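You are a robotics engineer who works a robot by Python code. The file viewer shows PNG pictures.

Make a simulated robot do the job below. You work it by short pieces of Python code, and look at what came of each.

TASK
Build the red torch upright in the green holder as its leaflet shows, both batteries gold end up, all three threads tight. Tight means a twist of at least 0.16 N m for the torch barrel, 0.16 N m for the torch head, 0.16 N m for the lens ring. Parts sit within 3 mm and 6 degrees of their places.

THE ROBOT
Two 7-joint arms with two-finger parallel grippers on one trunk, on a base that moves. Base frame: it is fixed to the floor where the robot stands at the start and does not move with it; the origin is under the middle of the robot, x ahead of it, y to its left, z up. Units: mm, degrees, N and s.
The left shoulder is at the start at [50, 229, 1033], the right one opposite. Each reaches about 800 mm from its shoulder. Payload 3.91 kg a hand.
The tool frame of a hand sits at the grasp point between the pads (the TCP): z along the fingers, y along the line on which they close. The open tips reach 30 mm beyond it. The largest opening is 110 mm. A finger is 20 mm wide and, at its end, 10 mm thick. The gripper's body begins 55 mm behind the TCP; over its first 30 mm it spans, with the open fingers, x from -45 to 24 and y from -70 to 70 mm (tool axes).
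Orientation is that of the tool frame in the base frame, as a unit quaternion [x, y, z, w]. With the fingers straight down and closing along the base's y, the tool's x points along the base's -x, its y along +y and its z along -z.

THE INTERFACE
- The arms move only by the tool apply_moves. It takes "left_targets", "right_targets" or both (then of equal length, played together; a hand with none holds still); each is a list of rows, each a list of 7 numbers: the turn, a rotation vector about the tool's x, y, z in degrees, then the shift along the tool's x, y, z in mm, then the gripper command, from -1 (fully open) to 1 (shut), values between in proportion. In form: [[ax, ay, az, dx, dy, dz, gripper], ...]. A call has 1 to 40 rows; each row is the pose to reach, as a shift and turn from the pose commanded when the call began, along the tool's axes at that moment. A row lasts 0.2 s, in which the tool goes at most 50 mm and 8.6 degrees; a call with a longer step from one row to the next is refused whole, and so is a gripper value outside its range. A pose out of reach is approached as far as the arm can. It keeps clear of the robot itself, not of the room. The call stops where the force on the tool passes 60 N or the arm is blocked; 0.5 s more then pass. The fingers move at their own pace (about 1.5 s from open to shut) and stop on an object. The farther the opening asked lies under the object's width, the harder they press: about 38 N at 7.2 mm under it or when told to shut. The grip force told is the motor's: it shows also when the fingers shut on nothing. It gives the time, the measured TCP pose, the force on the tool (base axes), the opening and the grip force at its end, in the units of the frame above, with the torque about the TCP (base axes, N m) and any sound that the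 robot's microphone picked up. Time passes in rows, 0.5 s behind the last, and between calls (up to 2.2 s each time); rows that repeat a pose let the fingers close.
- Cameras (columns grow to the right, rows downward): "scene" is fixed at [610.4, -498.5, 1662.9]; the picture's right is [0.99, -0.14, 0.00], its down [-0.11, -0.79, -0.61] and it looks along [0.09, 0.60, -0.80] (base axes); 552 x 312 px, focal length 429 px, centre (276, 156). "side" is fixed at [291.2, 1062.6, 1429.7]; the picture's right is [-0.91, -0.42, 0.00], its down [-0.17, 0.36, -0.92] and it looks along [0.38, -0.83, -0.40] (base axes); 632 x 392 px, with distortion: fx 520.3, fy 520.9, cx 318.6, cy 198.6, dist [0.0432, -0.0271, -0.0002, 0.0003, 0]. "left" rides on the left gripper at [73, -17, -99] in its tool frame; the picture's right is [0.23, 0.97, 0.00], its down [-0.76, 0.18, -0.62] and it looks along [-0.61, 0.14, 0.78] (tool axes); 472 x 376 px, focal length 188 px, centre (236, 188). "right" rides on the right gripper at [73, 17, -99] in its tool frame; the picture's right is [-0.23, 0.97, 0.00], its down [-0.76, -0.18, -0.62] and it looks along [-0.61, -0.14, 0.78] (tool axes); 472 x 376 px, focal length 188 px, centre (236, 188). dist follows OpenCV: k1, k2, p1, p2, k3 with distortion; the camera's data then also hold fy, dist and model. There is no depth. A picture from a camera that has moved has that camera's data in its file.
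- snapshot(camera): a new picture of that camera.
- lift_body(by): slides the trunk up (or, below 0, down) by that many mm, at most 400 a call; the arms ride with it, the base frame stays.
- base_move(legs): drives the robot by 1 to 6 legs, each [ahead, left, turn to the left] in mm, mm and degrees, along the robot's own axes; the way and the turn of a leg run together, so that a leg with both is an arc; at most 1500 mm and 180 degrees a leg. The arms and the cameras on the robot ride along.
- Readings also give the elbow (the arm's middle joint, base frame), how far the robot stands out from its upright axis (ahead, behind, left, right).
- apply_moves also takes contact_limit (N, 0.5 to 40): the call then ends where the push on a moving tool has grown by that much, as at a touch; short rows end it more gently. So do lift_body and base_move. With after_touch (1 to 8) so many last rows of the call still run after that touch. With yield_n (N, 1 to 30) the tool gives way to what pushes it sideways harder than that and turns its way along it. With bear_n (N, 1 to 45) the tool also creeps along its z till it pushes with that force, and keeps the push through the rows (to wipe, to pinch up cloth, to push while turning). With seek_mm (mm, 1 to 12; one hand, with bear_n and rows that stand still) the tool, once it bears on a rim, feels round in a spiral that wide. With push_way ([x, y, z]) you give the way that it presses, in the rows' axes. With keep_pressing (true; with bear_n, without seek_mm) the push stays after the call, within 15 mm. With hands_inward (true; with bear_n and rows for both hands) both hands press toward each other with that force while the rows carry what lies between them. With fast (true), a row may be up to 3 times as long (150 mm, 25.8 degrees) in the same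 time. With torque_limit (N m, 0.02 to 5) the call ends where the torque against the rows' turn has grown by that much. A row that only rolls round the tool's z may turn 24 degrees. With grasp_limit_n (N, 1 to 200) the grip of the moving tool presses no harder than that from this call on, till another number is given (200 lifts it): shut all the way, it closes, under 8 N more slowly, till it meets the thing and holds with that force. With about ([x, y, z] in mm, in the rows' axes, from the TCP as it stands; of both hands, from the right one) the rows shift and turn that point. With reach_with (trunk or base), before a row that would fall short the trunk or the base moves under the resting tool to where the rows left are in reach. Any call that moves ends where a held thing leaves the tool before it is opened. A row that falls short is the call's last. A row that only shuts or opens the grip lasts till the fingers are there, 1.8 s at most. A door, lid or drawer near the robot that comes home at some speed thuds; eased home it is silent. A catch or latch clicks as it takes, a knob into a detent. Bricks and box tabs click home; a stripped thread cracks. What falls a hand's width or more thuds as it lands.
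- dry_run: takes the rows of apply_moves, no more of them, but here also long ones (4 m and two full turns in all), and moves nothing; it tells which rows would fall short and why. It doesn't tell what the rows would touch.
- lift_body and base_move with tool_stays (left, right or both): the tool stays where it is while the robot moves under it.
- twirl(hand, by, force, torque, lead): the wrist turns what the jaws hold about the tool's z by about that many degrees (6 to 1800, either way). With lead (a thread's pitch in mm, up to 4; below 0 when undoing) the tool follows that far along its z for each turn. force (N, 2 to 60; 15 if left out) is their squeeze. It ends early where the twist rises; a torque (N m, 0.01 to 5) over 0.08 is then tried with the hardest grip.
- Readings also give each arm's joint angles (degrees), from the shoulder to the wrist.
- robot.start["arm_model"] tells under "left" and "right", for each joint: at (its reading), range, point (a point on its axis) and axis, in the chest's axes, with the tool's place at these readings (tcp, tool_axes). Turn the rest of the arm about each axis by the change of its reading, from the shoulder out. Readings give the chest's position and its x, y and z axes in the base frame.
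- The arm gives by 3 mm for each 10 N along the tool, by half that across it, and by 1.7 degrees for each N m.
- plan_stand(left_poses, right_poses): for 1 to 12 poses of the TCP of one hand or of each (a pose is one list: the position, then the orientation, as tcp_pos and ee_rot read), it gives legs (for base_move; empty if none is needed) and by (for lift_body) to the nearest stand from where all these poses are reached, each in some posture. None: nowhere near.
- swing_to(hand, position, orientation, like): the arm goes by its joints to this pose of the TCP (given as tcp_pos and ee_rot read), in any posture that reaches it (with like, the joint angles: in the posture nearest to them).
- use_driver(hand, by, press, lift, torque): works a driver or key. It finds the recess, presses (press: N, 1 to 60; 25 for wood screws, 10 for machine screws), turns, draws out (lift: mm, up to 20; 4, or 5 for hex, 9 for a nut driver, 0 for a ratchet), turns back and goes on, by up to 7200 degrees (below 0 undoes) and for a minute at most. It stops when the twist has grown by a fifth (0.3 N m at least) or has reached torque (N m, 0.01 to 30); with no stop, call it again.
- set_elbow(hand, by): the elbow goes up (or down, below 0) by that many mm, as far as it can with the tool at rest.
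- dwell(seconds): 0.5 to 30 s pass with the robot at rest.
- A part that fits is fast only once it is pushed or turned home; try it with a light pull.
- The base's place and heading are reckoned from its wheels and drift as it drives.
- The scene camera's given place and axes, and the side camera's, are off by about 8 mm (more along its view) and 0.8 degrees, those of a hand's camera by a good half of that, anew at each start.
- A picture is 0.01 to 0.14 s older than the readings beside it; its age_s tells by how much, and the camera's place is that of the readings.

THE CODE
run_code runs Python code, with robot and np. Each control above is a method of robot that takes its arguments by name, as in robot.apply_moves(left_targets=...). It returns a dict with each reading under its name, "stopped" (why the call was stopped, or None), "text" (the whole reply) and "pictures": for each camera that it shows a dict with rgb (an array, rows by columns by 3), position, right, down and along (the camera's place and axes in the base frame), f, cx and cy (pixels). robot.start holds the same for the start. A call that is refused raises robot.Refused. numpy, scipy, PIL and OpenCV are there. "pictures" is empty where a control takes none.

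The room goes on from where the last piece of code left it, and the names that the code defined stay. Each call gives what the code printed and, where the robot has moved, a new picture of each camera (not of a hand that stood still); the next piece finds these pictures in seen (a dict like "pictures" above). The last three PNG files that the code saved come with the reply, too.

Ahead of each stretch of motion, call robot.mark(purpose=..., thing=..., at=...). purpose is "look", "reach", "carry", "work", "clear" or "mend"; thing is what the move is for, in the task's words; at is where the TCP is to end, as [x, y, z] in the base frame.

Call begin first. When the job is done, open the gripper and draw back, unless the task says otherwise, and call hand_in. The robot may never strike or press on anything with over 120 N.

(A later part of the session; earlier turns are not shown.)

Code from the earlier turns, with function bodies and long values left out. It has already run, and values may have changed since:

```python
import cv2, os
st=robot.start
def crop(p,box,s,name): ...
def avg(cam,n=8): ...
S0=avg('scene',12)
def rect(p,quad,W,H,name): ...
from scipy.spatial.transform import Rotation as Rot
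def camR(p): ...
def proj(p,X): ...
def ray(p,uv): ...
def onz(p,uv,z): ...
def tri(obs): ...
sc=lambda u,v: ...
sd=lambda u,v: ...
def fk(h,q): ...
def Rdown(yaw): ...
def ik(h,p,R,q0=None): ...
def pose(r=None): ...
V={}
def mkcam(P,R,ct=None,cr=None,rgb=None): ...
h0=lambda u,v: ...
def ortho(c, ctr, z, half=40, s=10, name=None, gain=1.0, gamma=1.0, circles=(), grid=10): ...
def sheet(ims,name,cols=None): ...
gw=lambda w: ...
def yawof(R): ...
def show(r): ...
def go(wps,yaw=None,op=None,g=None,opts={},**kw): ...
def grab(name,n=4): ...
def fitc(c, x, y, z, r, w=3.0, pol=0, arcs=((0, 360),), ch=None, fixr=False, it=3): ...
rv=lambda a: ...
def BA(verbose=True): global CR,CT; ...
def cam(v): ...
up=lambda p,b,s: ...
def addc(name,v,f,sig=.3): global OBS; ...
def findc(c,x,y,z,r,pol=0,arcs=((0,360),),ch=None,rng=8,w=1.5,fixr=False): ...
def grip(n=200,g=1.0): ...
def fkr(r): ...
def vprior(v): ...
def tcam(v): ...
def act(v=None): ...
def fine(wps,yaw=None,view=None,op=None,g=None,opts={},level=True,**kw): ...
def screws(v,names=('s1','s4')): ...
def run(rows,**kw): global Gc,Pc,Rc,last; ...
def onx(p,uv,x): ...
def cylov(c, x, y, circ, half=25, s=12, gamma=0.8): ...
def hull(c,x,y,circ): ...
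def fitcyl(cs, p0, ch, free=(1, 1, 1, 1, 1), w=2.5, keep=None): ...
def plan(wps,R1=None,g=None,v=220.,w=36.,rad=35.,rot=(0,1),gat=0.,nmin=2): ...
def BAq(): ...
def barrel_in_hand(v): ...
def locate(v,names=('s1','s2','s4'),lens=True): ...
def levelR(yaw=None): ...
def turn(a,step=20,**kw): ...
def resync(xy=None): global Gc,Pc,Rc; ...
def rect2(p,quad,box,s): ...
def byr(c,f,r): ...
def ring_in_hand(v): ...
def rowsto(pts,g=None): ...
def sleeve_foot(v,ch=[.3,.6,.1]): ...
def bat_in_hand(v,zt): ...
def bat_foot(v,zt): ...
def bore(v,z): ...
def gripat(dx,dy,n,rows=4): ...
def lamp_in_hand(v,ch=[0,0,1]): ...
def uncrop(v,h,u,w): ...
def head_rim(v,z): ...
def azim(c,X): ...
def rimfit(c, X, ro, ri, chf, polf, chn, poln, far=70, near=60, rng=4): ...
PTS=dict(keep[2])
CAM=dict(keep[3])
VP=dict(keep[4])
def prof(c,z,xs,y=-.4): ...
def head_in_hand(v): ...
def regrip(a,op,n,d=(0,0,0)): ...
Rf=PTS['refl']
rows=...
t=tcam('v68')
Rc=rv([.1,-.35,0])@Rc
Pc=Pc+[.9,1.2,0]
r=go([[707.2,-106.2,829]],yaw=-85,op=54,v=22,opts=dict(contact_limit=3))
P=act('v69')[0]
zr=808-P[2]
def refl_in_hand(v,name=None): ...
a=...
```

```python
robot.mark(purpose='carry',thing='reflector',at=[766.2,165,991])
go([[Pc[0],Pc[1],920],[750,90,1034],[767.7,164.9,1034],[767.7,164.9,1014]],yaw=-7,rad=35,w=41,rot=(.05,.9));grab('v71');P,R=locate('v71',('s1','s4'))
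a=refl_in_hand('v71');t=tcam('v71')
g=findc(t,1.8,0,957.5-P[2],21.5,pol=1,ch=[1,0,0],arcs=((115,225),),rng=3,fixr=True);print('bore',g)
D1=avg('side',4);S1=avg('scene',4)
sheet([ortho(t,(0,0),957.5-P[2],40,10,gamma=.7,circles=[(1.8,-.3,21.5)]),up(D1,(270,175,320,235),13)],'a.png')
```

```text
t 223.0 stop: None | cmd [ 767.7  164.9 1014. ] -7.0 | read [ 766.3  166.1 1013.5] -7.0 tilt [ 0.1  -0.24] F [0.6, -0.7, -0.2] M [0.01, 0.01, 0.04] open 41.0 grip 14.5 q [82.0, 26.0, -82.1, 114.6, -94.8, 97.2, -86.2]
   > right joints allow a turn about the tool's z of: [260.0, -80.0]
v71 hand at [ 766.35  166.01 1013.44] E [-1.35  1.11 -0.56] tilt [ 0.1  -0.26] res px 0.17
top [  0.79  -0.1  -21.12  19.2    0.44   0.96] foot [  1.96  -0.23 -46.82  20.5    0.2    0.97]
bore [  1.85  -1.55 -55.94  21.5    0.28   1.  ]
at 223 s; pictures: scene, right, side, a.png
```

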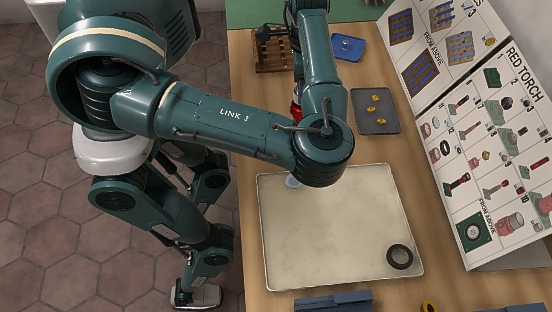

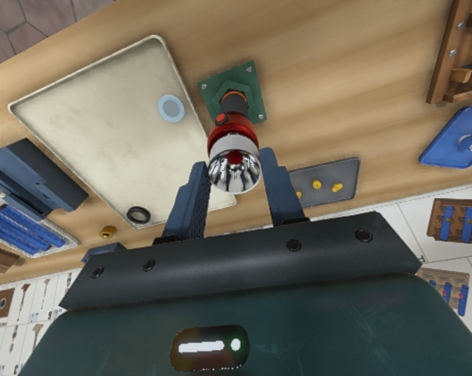

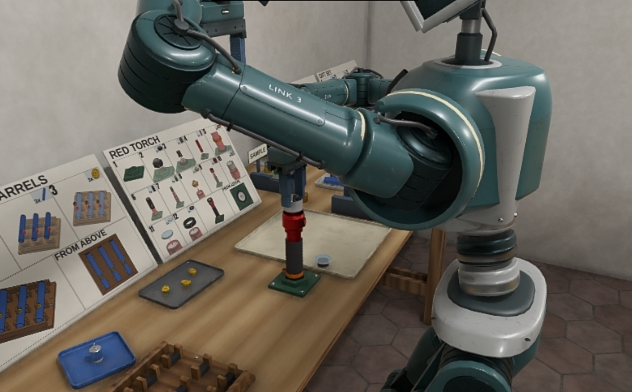

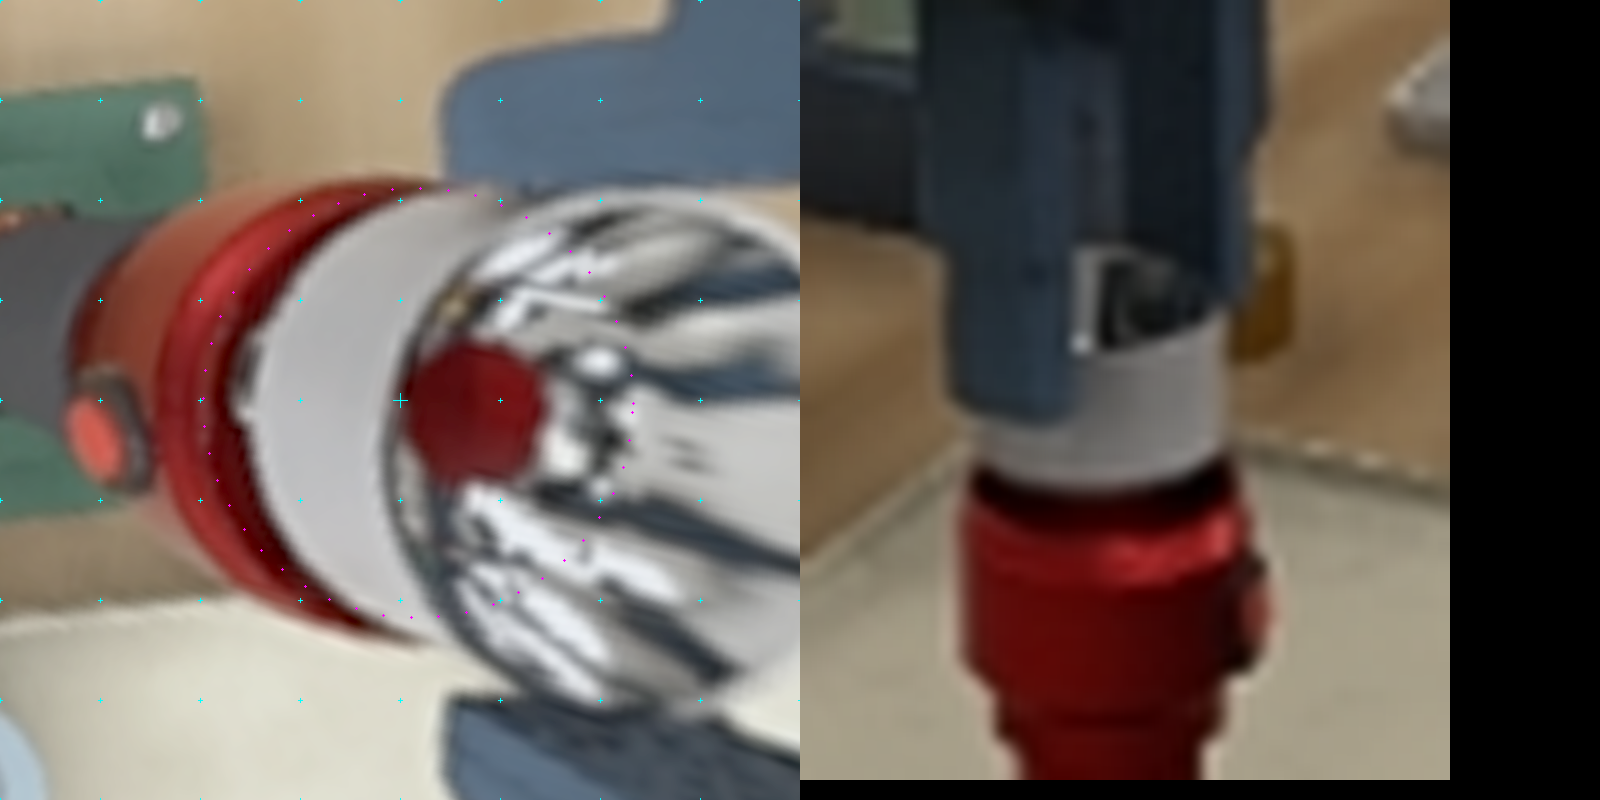

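```python
x,y=767.7,164.4
r=run(rowsto([[x,y,z] for z in [1012,1010,1008]+list(np.arange(1006.5,990,-1.6))]),contact_limit=3);grab('v72');P,R=locate('v72',('s1','s4'))
a=refl_in_hand('v72')
D1=avg('side',4)
sheet([up(V['v72'],(186,100,286,210),7),up(D1,(270,175,320,235),13)],'a.png')
```

```text
t 226.3 stop: None | cmd [767.7 164.4 990.5] -7.0 | read [765.9 163.6 990. ] -7.0 tilt [ 0.1  -0.24] F [-0.4, 0.6, -1.0] M [0.0, -0.02, -0.01] open 41.0 grip 14.6 q [79.7, 26.4, -84.1, 114.7, -97.9, 95.2, -86.5]
   > right joints allow a turn about the tool's z of: [260.0, -80.0]
v72 hand at [765.56 164.93 990.  ] E [-2.14  0.53 -0.5 ] tilt [ 0.09 -0.2 ] res px 0.27
top [  1.53  -0.07 -21.12  19.2    0.24   0.9 ] foot [  4.19   2.92 -46.82  20.5    0.21   0.73]
at 226 s; pictures: scene, right, side, a.png
```

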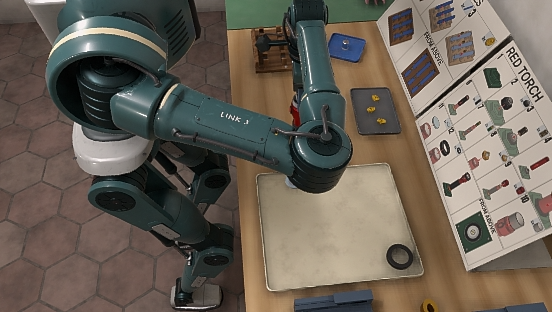

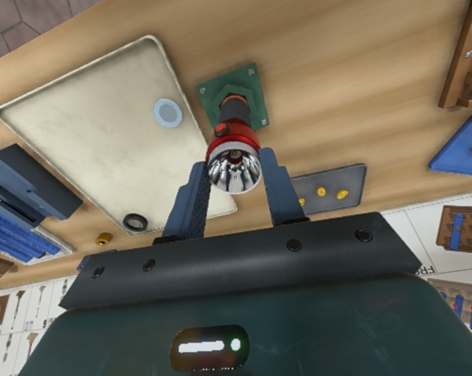

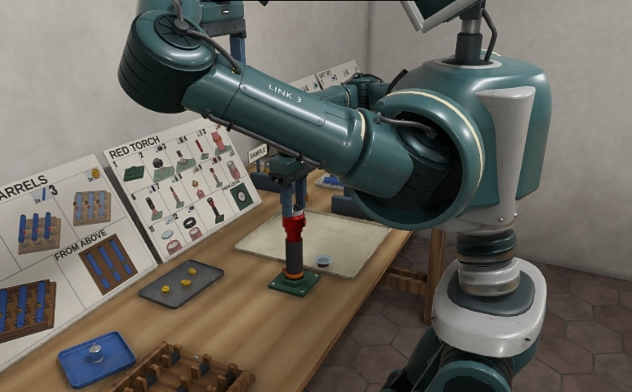

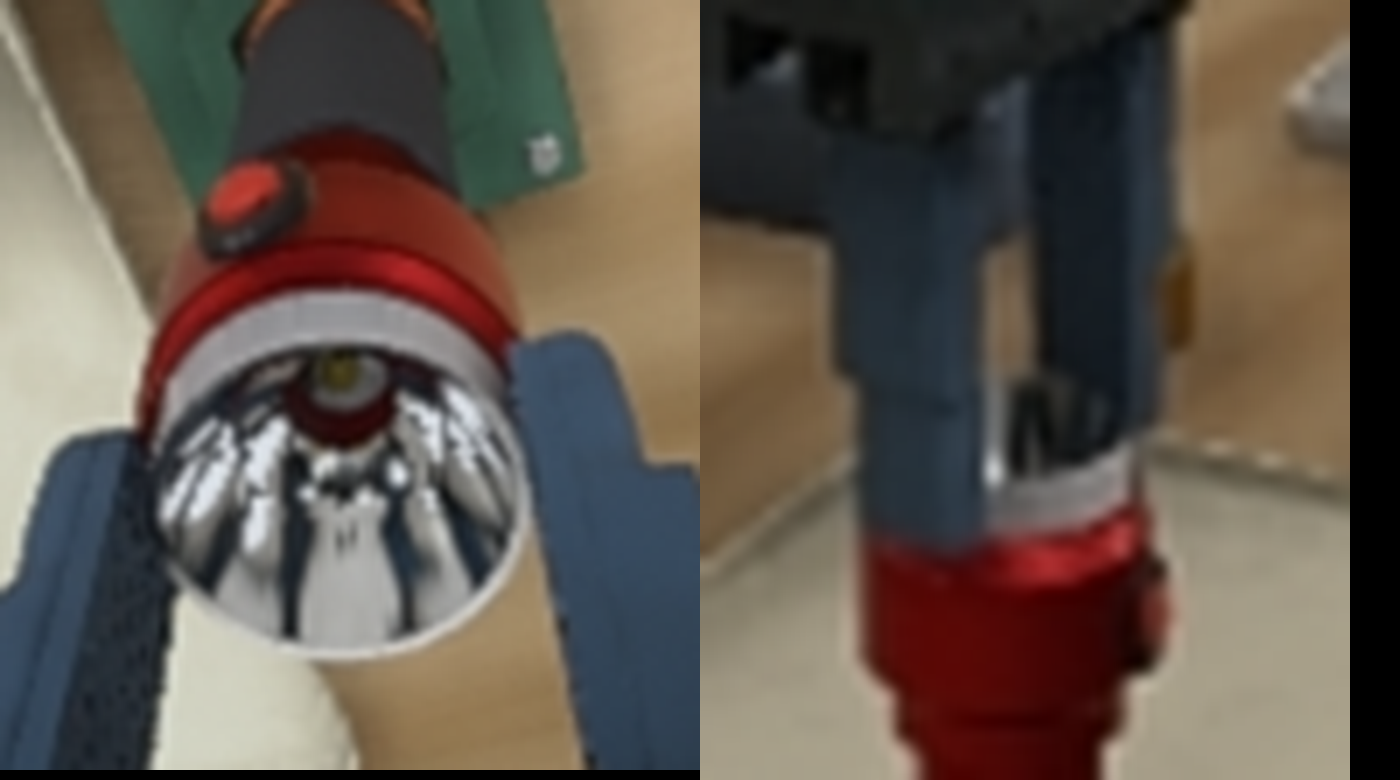

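```python
robot.mark(purpose='clear',thing='reflector',at=[765.6,164.9,990])
run([[0,0,0,0,0,0,gw(58)]]);grab('v73');locate('v73',('s1','s2','s4'))
D1=avg('side',4)
sheet([ortho(cam('v73'),(767.5,164.3),957.5,35,11,gamma=.8),up(D1,(270,185,320,245),13)],'a.png')
ln=fitcyl([cam(v) for v in('v12','v9','v35','v34','v38','v66','v18')],[740.7,66.6,795,798,21],[1,0,-1])
sheet([cylov(cam(v),ln[0],ln[1],[(ln[2],ln[4]),(ln[3],ln[4]),(782.3,14)],h,int(480/h/2)) for v,h in(('v12',48),('v9',40),('v35',30),('D',12))],'b.png',2)
```

```text
t 226.9 stop: None | cmd [767.7 164.4 990.5] -7.0 | read [765.9 163.6 990. ] -7.0 tilt [ 0.1  -0.24] F [-0.5, 1.3, 0.0] M [-0.02, -0.02, 0.02] open 57.9 grip 0.1 q [79.7, 26.4, -84.1, 114.7, -97.9, 95.2, -86.6]
   > right joints allow a turn about the tool's z of: [260.0, -80.0]
v73 hand at [765.49 164.91 990.13] E [-2.21  0.51 -0.37] tilt [ 0.09 -0.2 ] res px 0.28
cyl [740.62  66.65 794.81 797.57  20.78] res 0.23 1019
at 227 s; pictures: scene, right, side, a.png, b.png
```

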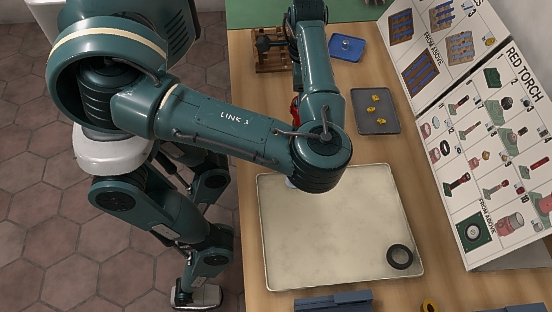

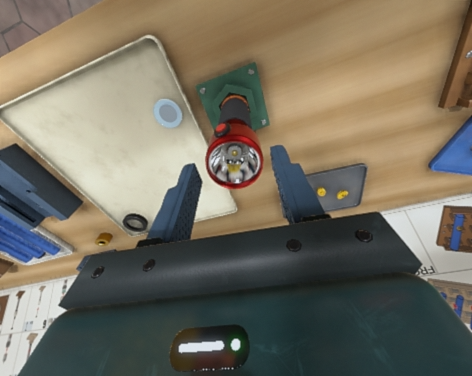

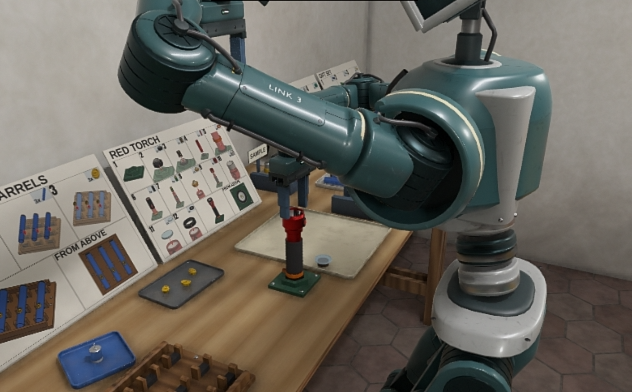

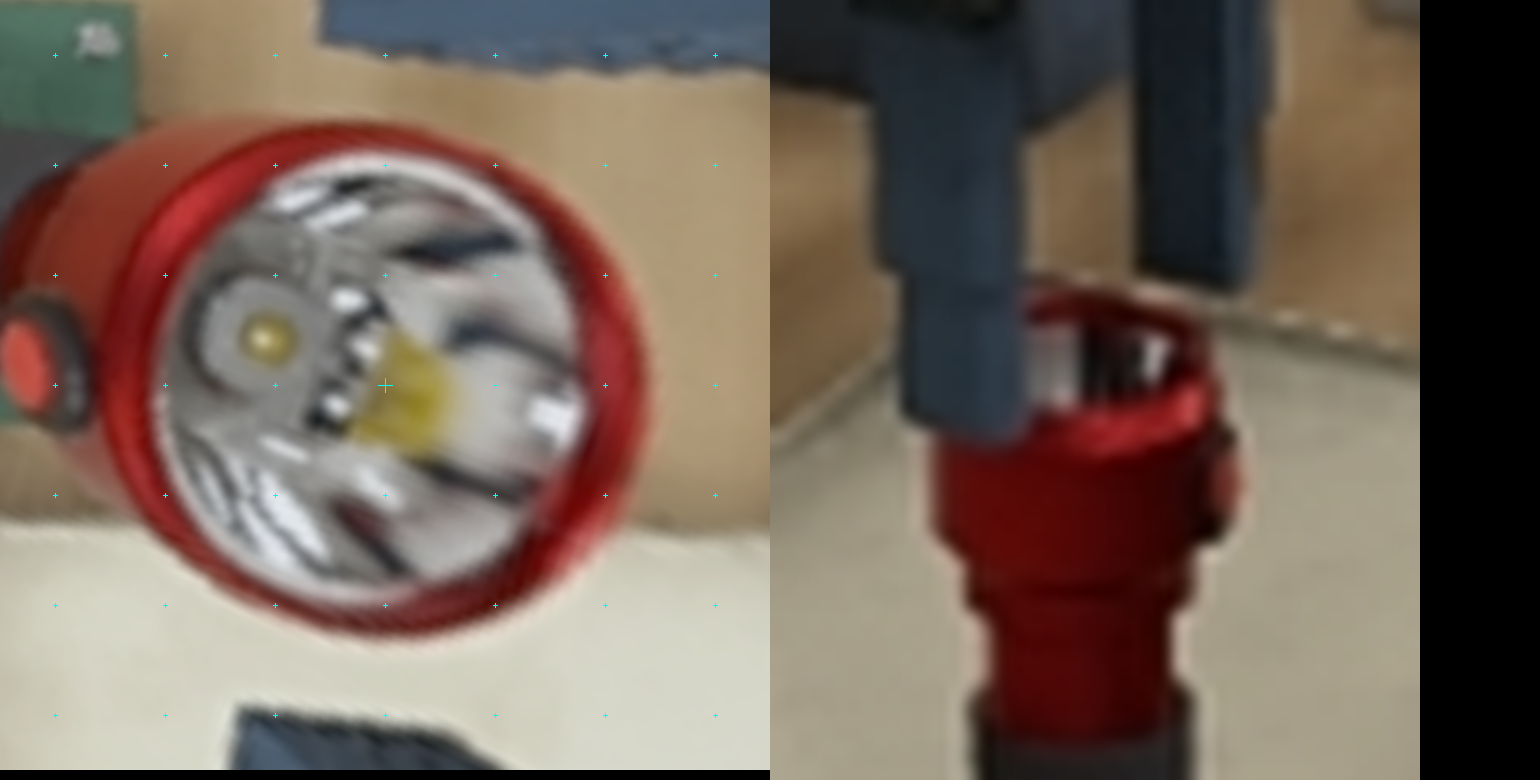

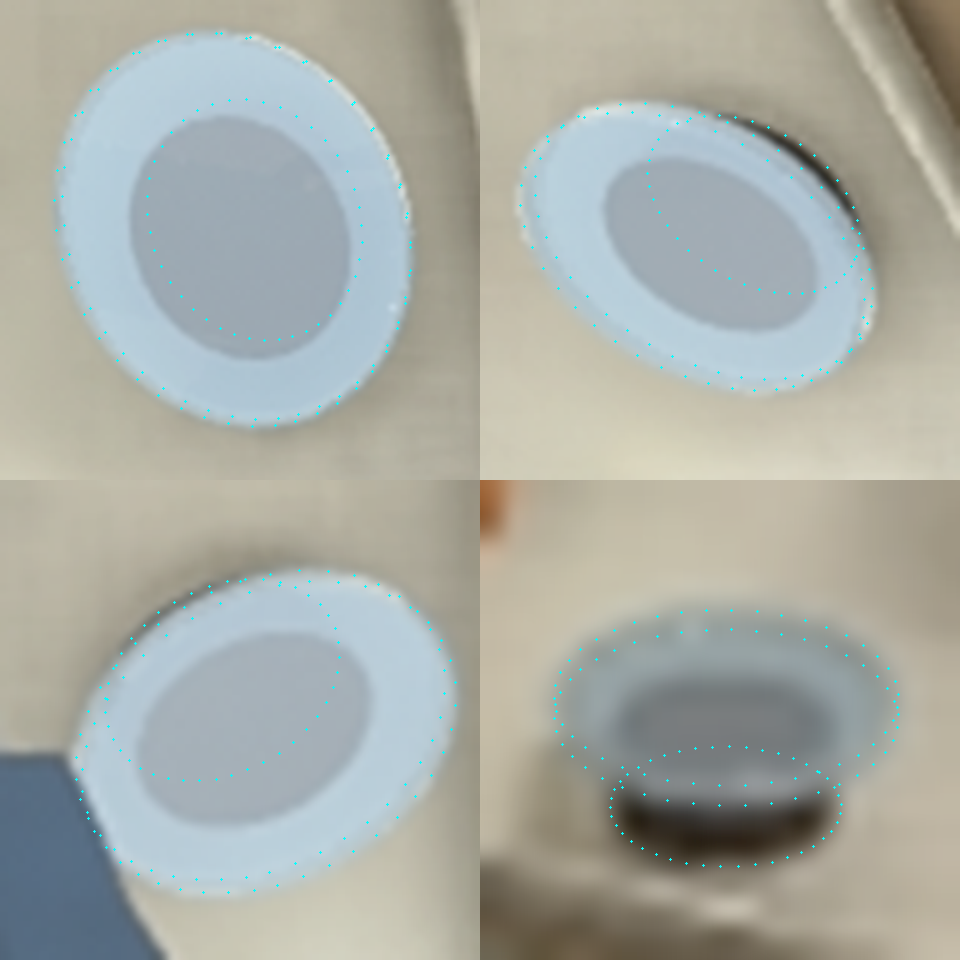

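```python
t=tcam('v73')
for uv in[(91,255),(378,212)]: print(onz(t,uv,55),onx(t,uv,-22))
for uv in[(60,307),(422,265),(20,372),(470,330)]: print(onx(t,uv,-24))
# draw assumed body boxes into the present side and scene pictures
P,R=VP['v73'];S1=avg('scene',3)
def boxes(c,img,box,s,P,R):
    im=up(img,box,s).copy()
    for (x0,x1,y,z) in[(-45,24,55,-55),(-45,24,55,-85),(-45,30,55,-120)]:
        q=(proj(c,[P+R@np.array(a) for a in[(x0,-y,z),(x1,-y,z),(x1,y,z),(x0,y,z)]])-box[:2])*s
        cv2.polylines(im,[q.astype(np.int32)],True,(0,255,255),1)
    return im
a,b=pose(st);Pl=np.array(st['left_tcp_pos']);Rl=Rot.from_quat(st['left_ee_rot']).as_matrix()
sheet([boxes(CAM['D'],D1,(260,140,340,230),8,P,R),boxes(S0,S0,(50,0,140,105),7,Pl,Rl)],'a.png')
HR=rimfit(cam('v73'),[767.5,164.3,957.5],23.6,21.5,[0,1,0],1,[0,1,0],-1);print(HR)
```

```text
[-22.62 -53.79  55.  ] [-22.   -54.63  54.5 ]
[-22.13  53.83  55.  ] [-22.    53.92  54.89]
[-24.   -50.42  74.57]
[-24.    52.56  74.33]
[-24.   -49.62  89.35]
[-24.    51.6   87.23]
[767.85 164.14 957.5   23.45   0.16]
at 227 s; pictures: a.png
```

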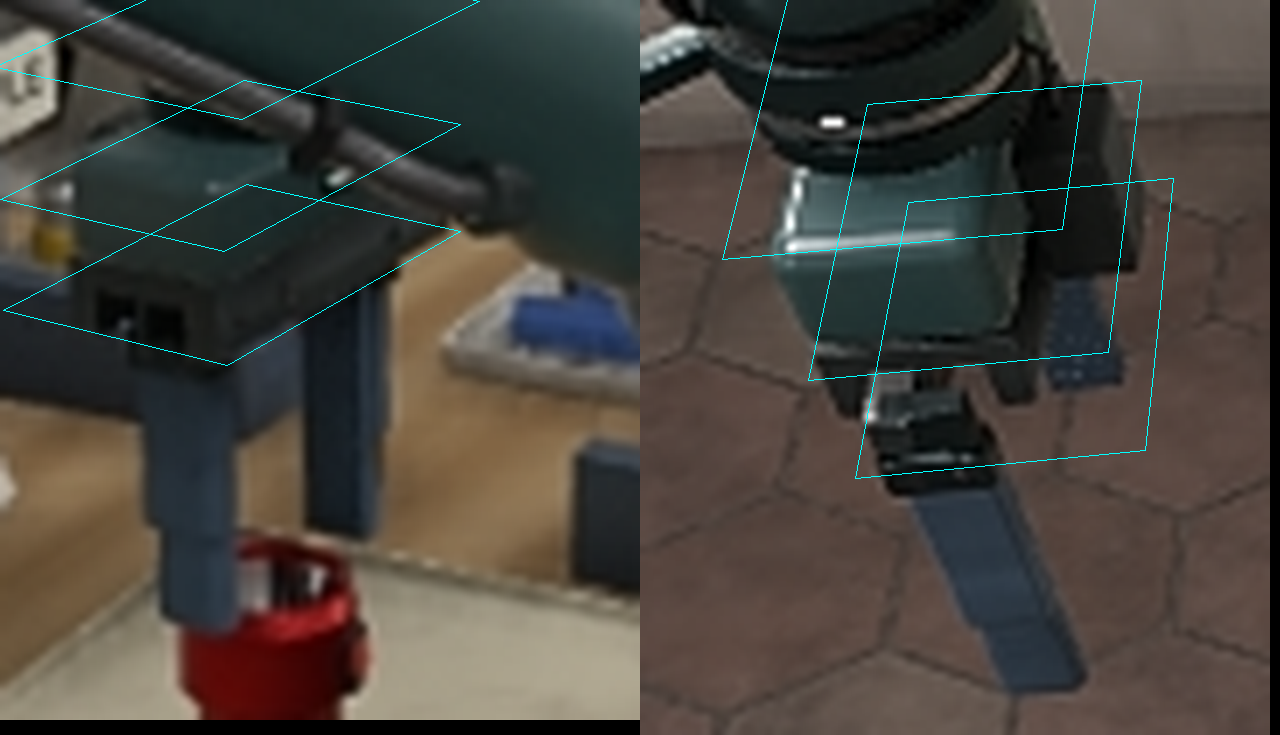

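```python
robot.mark(purpose='reach',thing='lens',at=[740.6,66.6,845])
go([[Pc[0],Pc[1],1008],[742.4,64,1008],[742.4,66.4,845]],rad=20,v=170);grab('v74');P,R=locate('v74',('s3','s4'))
def lens_in_hand(v,z,**k):
    t=tcam(v);a=findc(t,0,0,z,20.8,pol=1,ch=[1,0,-1],arcs=((-65,50),),rng=4,fixr=True);b=findc(t,0,0,z-3,20.8,pol=1,ch=[1,0,-1],arcs=((120,225),),rng=4,fixr=True);print('lens far top',a,'near bottom',b);return (a+b)/2
lens_in_hand('v74',797.6-P[2])
```

```text
t 229.8 stop: None | cmd [742.4  66.4 845. ] -7.0 | read [740.9  66.1 844.9] -7.0 tilt [ 0.1  -0.24] F [0.6, 1.0, 0.1] M [-0.02, -0.02, -0.01] open 57.9 grip 0.0 q [63.3, 44.6, -94.2, 118.2, -118.1, 79.6, -97.0]
   > right joints allow a turn about the tool's z of: [300.0, -80.0]
v74 hand at [741.47  65.73 844.76] E [-0.93 -0.67 -0.24] tilt [ 0.08 -0.2 ] res px 0.34
lens far top [ -1.16   1.13 -47.16  20.8    0.12   1.  ] near bottom [ -0.52   1.01 -50.16  20.8    0.15   1.  ]
at 230 s; pictures: scene, right, side
```

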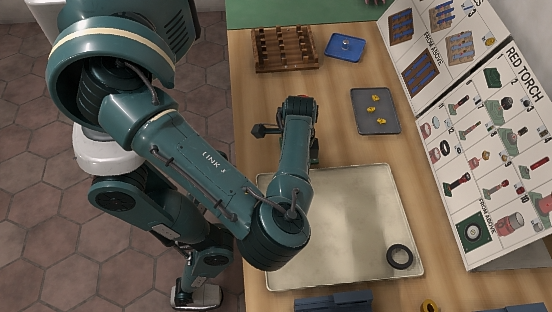

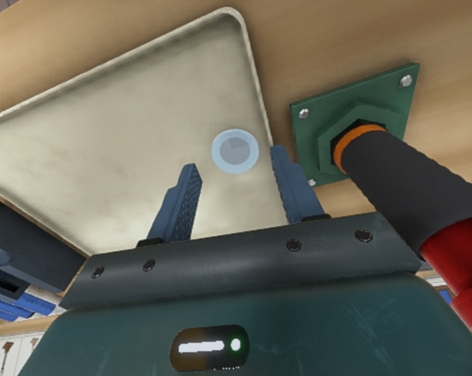

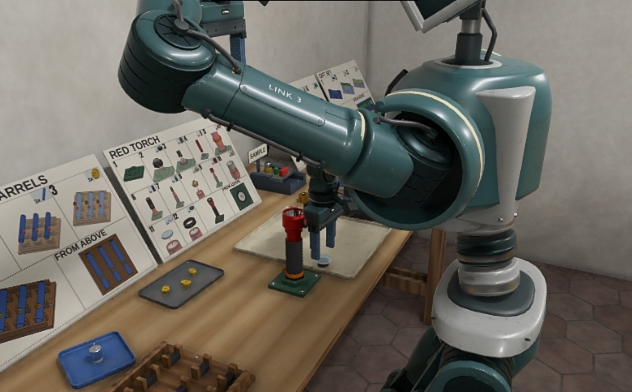

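```python
robot.mark(purpose='reach',thing='lens',at=[740.6,66.8,825.3])
r=go([[742.1,66.8,825.4]],op=51,v=20,opts=dict(contact_limit=3));grab('v75');P,R=locate('v75',('s4',))
zl=797.6-P[2];a=lens_in_hand('v75',zl)
D1=avg('side',6)
sheet([up(V['v75'],(181,120,291,200),8),up(D1,(305,240,345,275),18)],'a.png')
```

```text
t 231.3 stop: None | cmd [742.1  66.8 825.4] -7.0 | read [739.   68.7 823.3] -7.0 tilt [ 0.1  -0.24] F [-0.4, -0.3, -0.3] M [-0.01, 0.0, 0.01] open 51.0 grip 0.0 q [61.3, 43.4, -95.4, 115.8, -120.5, 77.6, -97.1]
   > right joints allow a turn about the tool's z of: [310.0, -80.0]
v75 hand at [739.88  68.22 824.27] E [-2.22  1.42 -1.13] tilt [ 0.09 -0.19] res px 0.13
lens far top [  1.03  -1.37 -26.67  20.8    0.12   1.  ] near bottom [  1.35  -1.2  -29.67  20.8    0.14   1.  ]
at 231 s; pictures: scene, right, side, a.png
```

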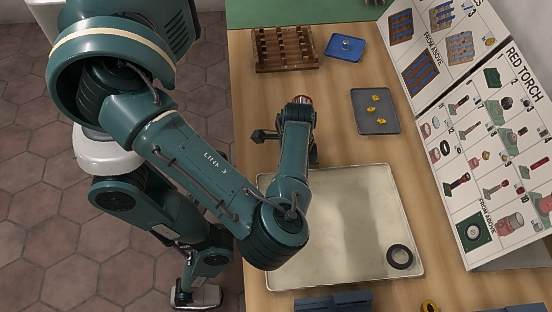

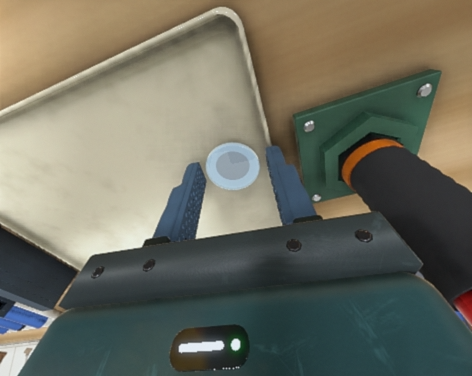

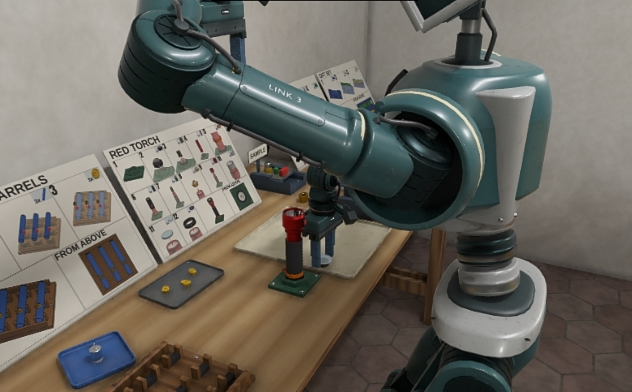

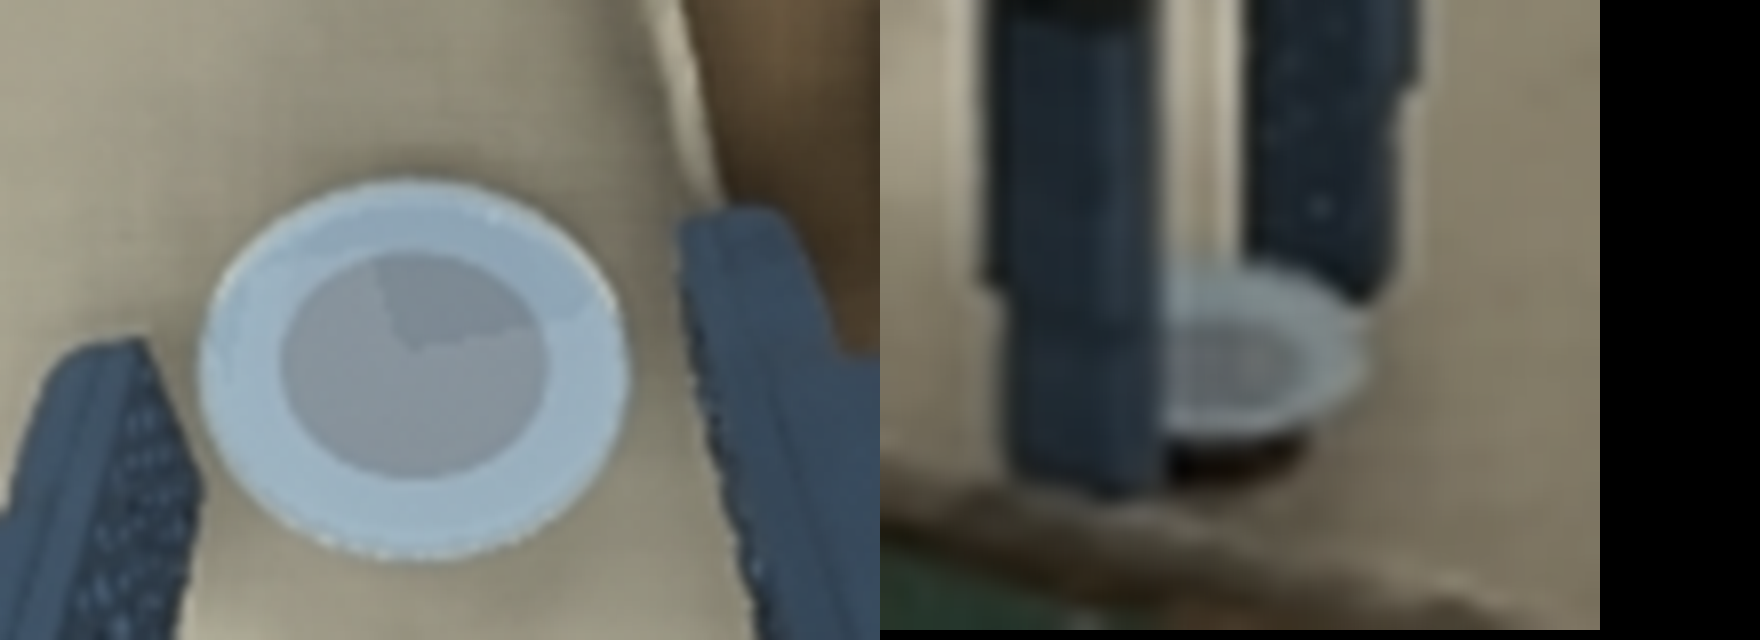

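```python
gripat(.4,-.5,10,4);grab('v76');P,R=locate('v76',('s4',))
zl=797.6-P[2];a=lens_in_hand('v76',zl)
D1=avg('side',6)
sheet([up(V['v76'],(181,120,291,200),8),up(D1,(305,240,345,275),18)],'a.png')
```

```text
t 233.1 stop: None | cmd [742.44  66.25 825.4 ] -7.0 | read [741.   67.2 824.3] -7.0 tilt [ 0.1  -0.24] F [0.3, 0.3, 0.7] M [-0.02, 0.03, -0.02] open 40.9 grip 8.3 q [61.3, 43.5, -95.4, 115.7, -120.4, 77.5, -97.3]
   > right joints allow a turn about the tool's z of: [310.0, -80.0]
v76 hand at [740.2   67.15 824.31] E [-2.24  0.89 -1.09] tilt [ 0.08 -0.22] res px 0.25
lens far top [  0.74  -0.22 -26.71  20.8    0.13   1.  ] near bottom [  0.97  -0.29 -29.71  20.8    0.12   1.  ]
at 233 s; pictures: scene, right, side, a.png
```

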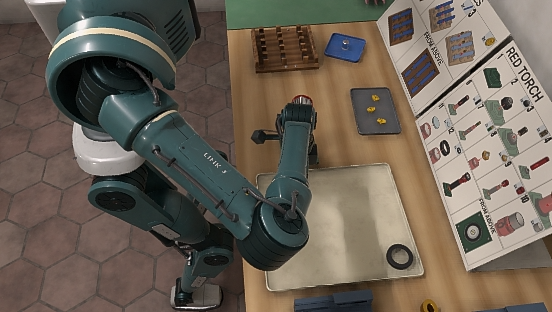

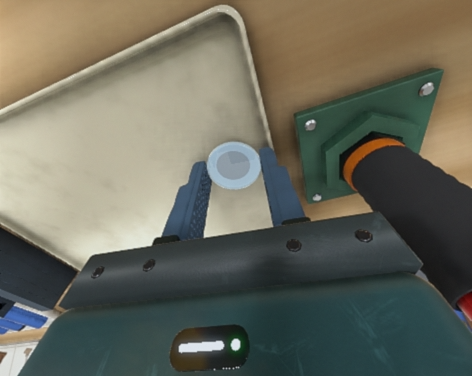

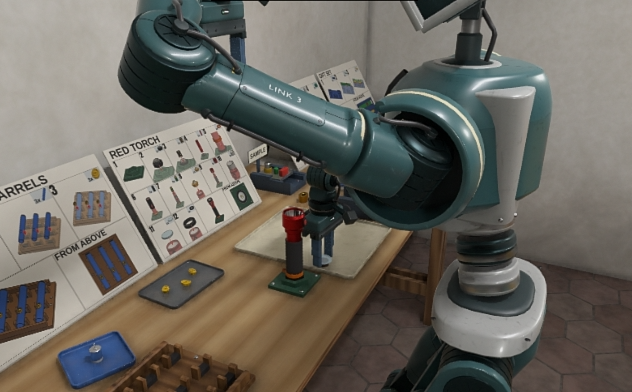

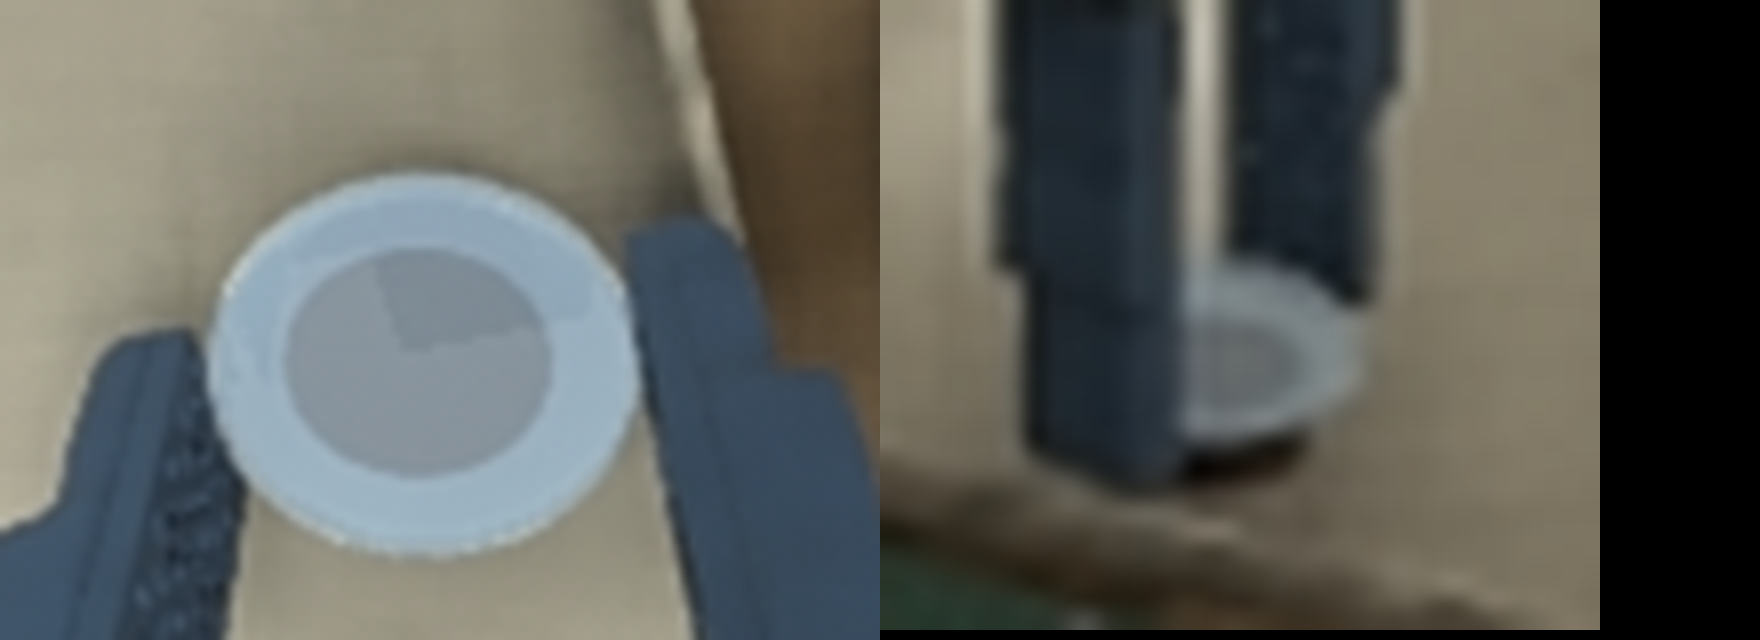

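```python
robot.mark(purpose='carry',thing='lens',at=[767,164.6,989])
go([[Pc[0],Pc[1],1012],[768.9,164.1,1012],[768.9,164.1,995]],rad=20,v=170);grab('v77');P,R=locate('v77',('s1','s2','s4'),lens=False)
a=lens_in_hand('v77',zl);print('lens',P+R@Rdown(0).T@[.85,-.25,-29.7],HR[:2])
D1=avg('side',6)
sheet([up(V['v77'],(186,110,286,200),8),up(D1,(270,185,320,235),14)],'a.png')
```

```text
t 235.8 stop: None | cmd [768.9 164.1 995. ] -7.0 | read [766.7 164.4 993.4] -7.0 tilt [ 0.1  -0.24] F [-0.6, -0.8, 0.4] M [-0.02, 0.04, -0.03] open 40.9 grip 8.2 q [80.7, 26.5, -84.4, 114.5, -97.1, 95.0, -86.6]
   > right joints allow a turn about the tool's z of: [260.0, -80.0]
v77 hand at [767.16 164.99 993.92] E [-1.74  0.89 -1.08] tilt [ 0.13 -0.22] res px 0.48
lens far top [  0.88  -0.01 -26.71  20.8    0.08   1.  ] near bottom [ -2.28   0.09 -29.71  20.8    0.19   1.  ]
lens [768.04 164.53 964.22] [767.85 164.14]
at 236 s; pictures: scene, right, side, a.png
```

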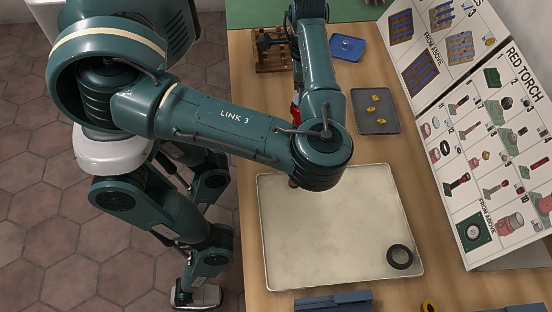

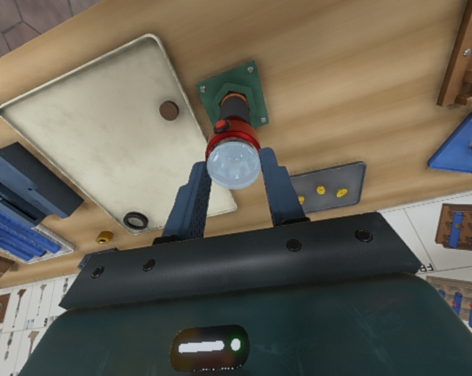

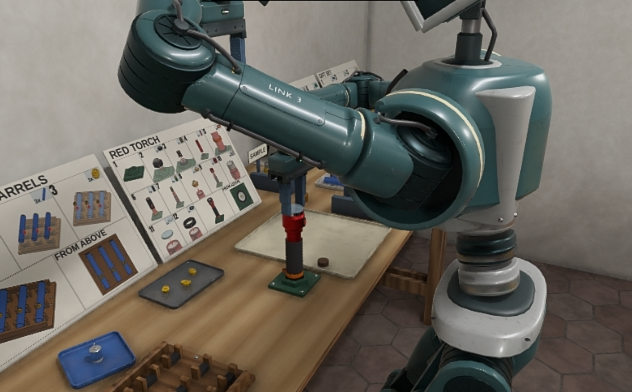

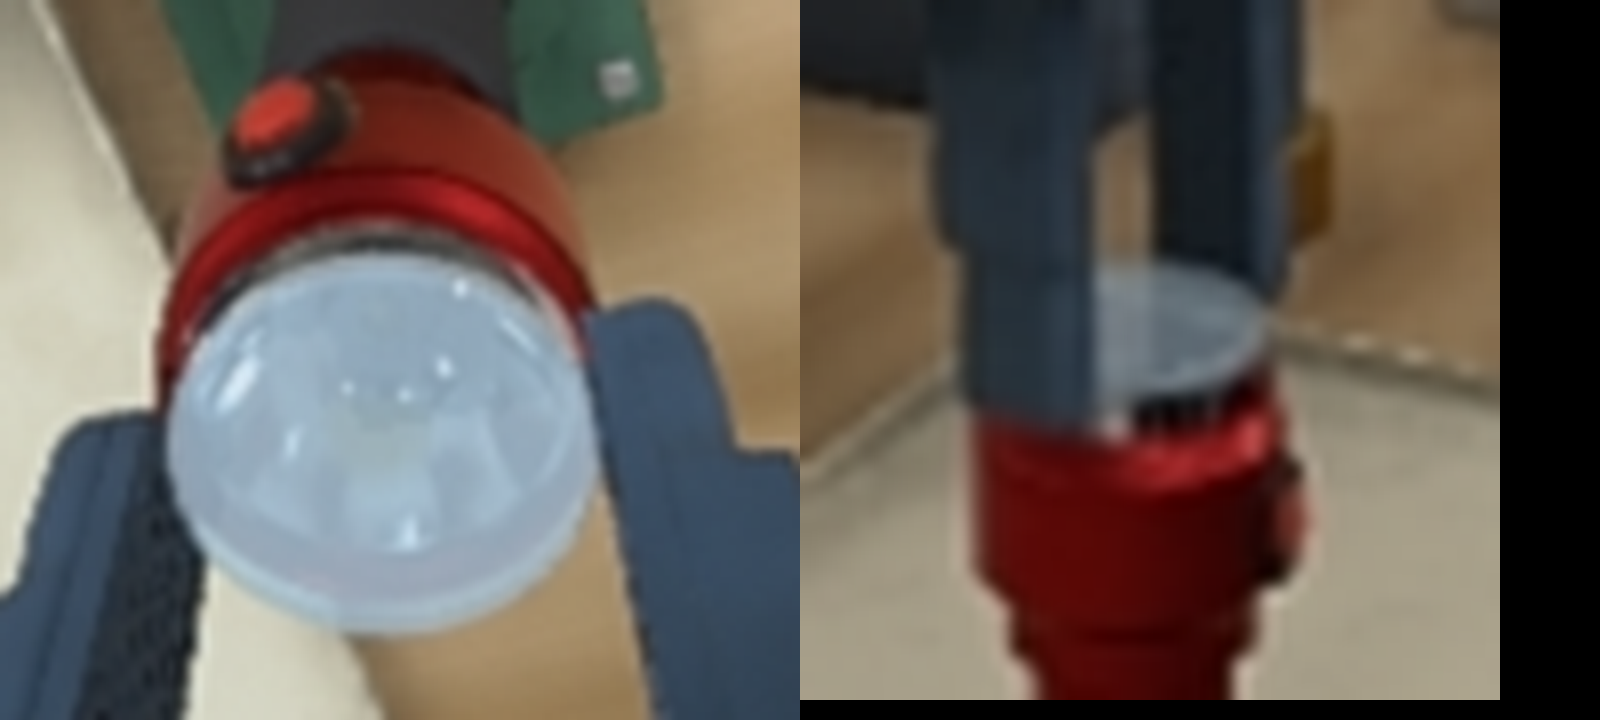

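```python
x,y=768.85,164.1
r=run(rowsto([[x,y,z] for z in [993.5,992]+list(np.arange(991,984,-.8))]),contact_limit=2.5);grab('v78');P,R=locate('v78',('s1','s2','s4'),lens=False)
t=tcam('v78')
print('lens',findc(t,.8,0,zl,20.8,pol=1,ch=[1,0,-1],arcs=((-65,50),),rng=3,fixr=True),P+R@Rdown(0).T@[.85,-.25,-29.7])
for v in('v73','v77','v78'):
    c=cam(v);print(v,'shoulder',findc(c,767.8,164.1,951,24.2,pol=1,ch=[0,1,0],arcs=((110,165),(200,230)),rng=3,fixr=True))
D1=avg('side',6)
sheet([ortho(t,(0,0),zl-3,32,12,gamma=.8,circles=[(.85,-.25,20.8)]),up(D1,(270,185,320,235),14)],'a.png')
```

```text
t 237.9 stop: stopped in row 8 (right hand): the force on the tool changed by as much as was asked; the commanded pose now lies on the row's line, as far along as the tool got | cmd [768.85 164.1  989.98] -7.0 | read [764.7 166.7 990.4] -7.0 tilt [ 0.1  -0.24] F [0.3, -0.1, 0.6] M [0.0, -0.02, -0.02] open 40.9 grip 7.6 q [80.3, 26.5, -84.7, 114.5, -97.6, 94.6, -86.6]
   > right joints allow a turn about the tool's z of: [260.0, -80.0]
   > stopped in row 8 (right hand): the force on the tool changed by as much as was asked; the commanded pose now lies on the row's line, as far along as the tool got
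v78 hand at [766.79 164.97 989.99] E [-2.06  0.87  0.01] tilt [ 0.13 -0.22] res px 0.4
lens [  0.9   -0.03 -26.71  20.8    0.09   1.  ] [767.67 164.5  960.29]
v73 shoulder [767.86 164.08 951.    24.2    0.1    1.  ]
v77 shoulder [768.   164.1  951.    24.2    0.08   1.  ]
v78 shoulder [767.85 164.45 951.    24.2    0.08   1.  ]
at 238 s; pictures: scene, right, side, a.png
```

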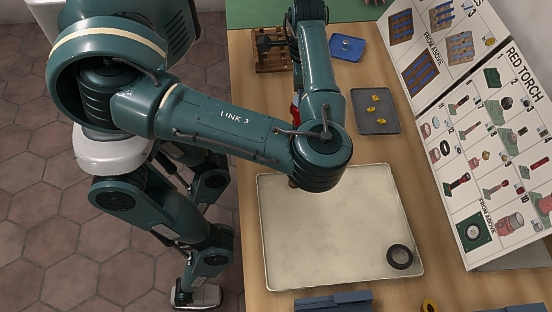

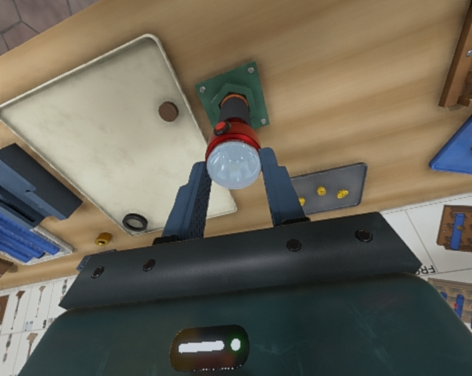

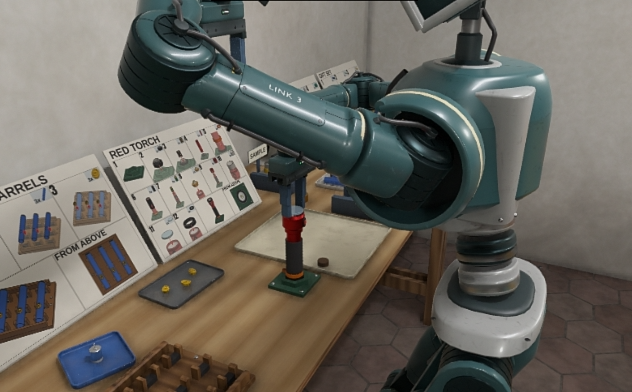

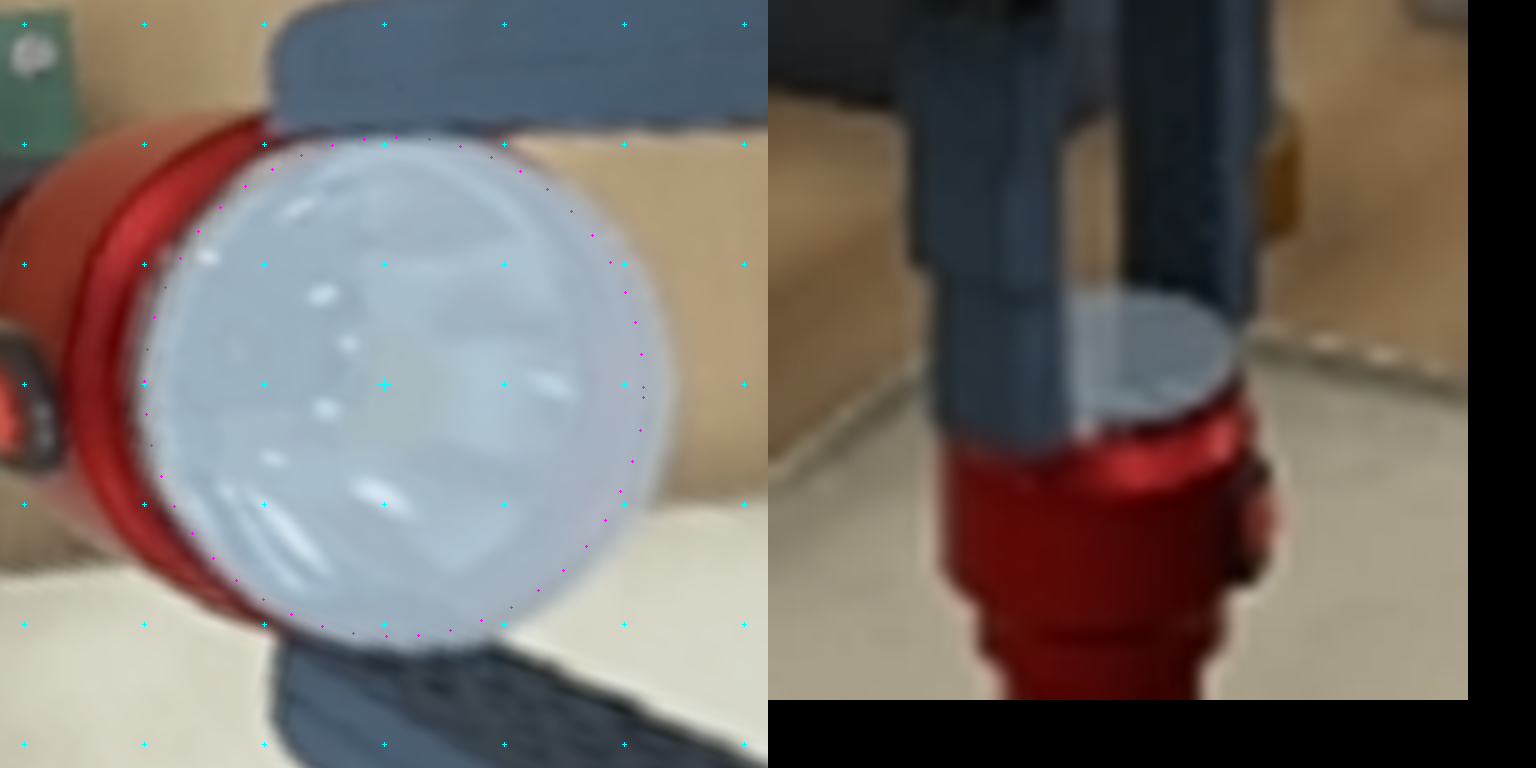

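```python
robot.mark(purpose='clear',thing='lens',at=[766.8,165,990])
run([[0,0,0,0,0,0,gw(50)]]);grab('v79');P,R=locate('v79',('s1','s2','s4'),lens=False)
D1=avg('side',6)
sheet([ortho(cam('v79'),(767.5,164.3),958,35,11,gamma=.8),up(D1,(270,185,320,240),14)],'a.png')
```

```text
t 238.4 stop: None | cmd [768.85 164.1  989.98] -7.0 | read [764.7 166.7 990.4] -7.0 tilt [ 0.1  -0.24] F [-0.3, 0.0, 0.9] M [0.02, 0.02, 0.01] open 50.2 grip 0.0 q [80.3, 26.5, -84.7, 114.5, -97.6, 94.6, -86.6]
   > right joints allow a turn about the tool's z of: [260.0, -80.0]
v79 hand at [766.69 165.01 989.82] E [-2.16  0.91 -0.16] tilt [ 0.13 -0.22] res px 0.34
at 238 s; pictures: scene, right, side, a.png
```

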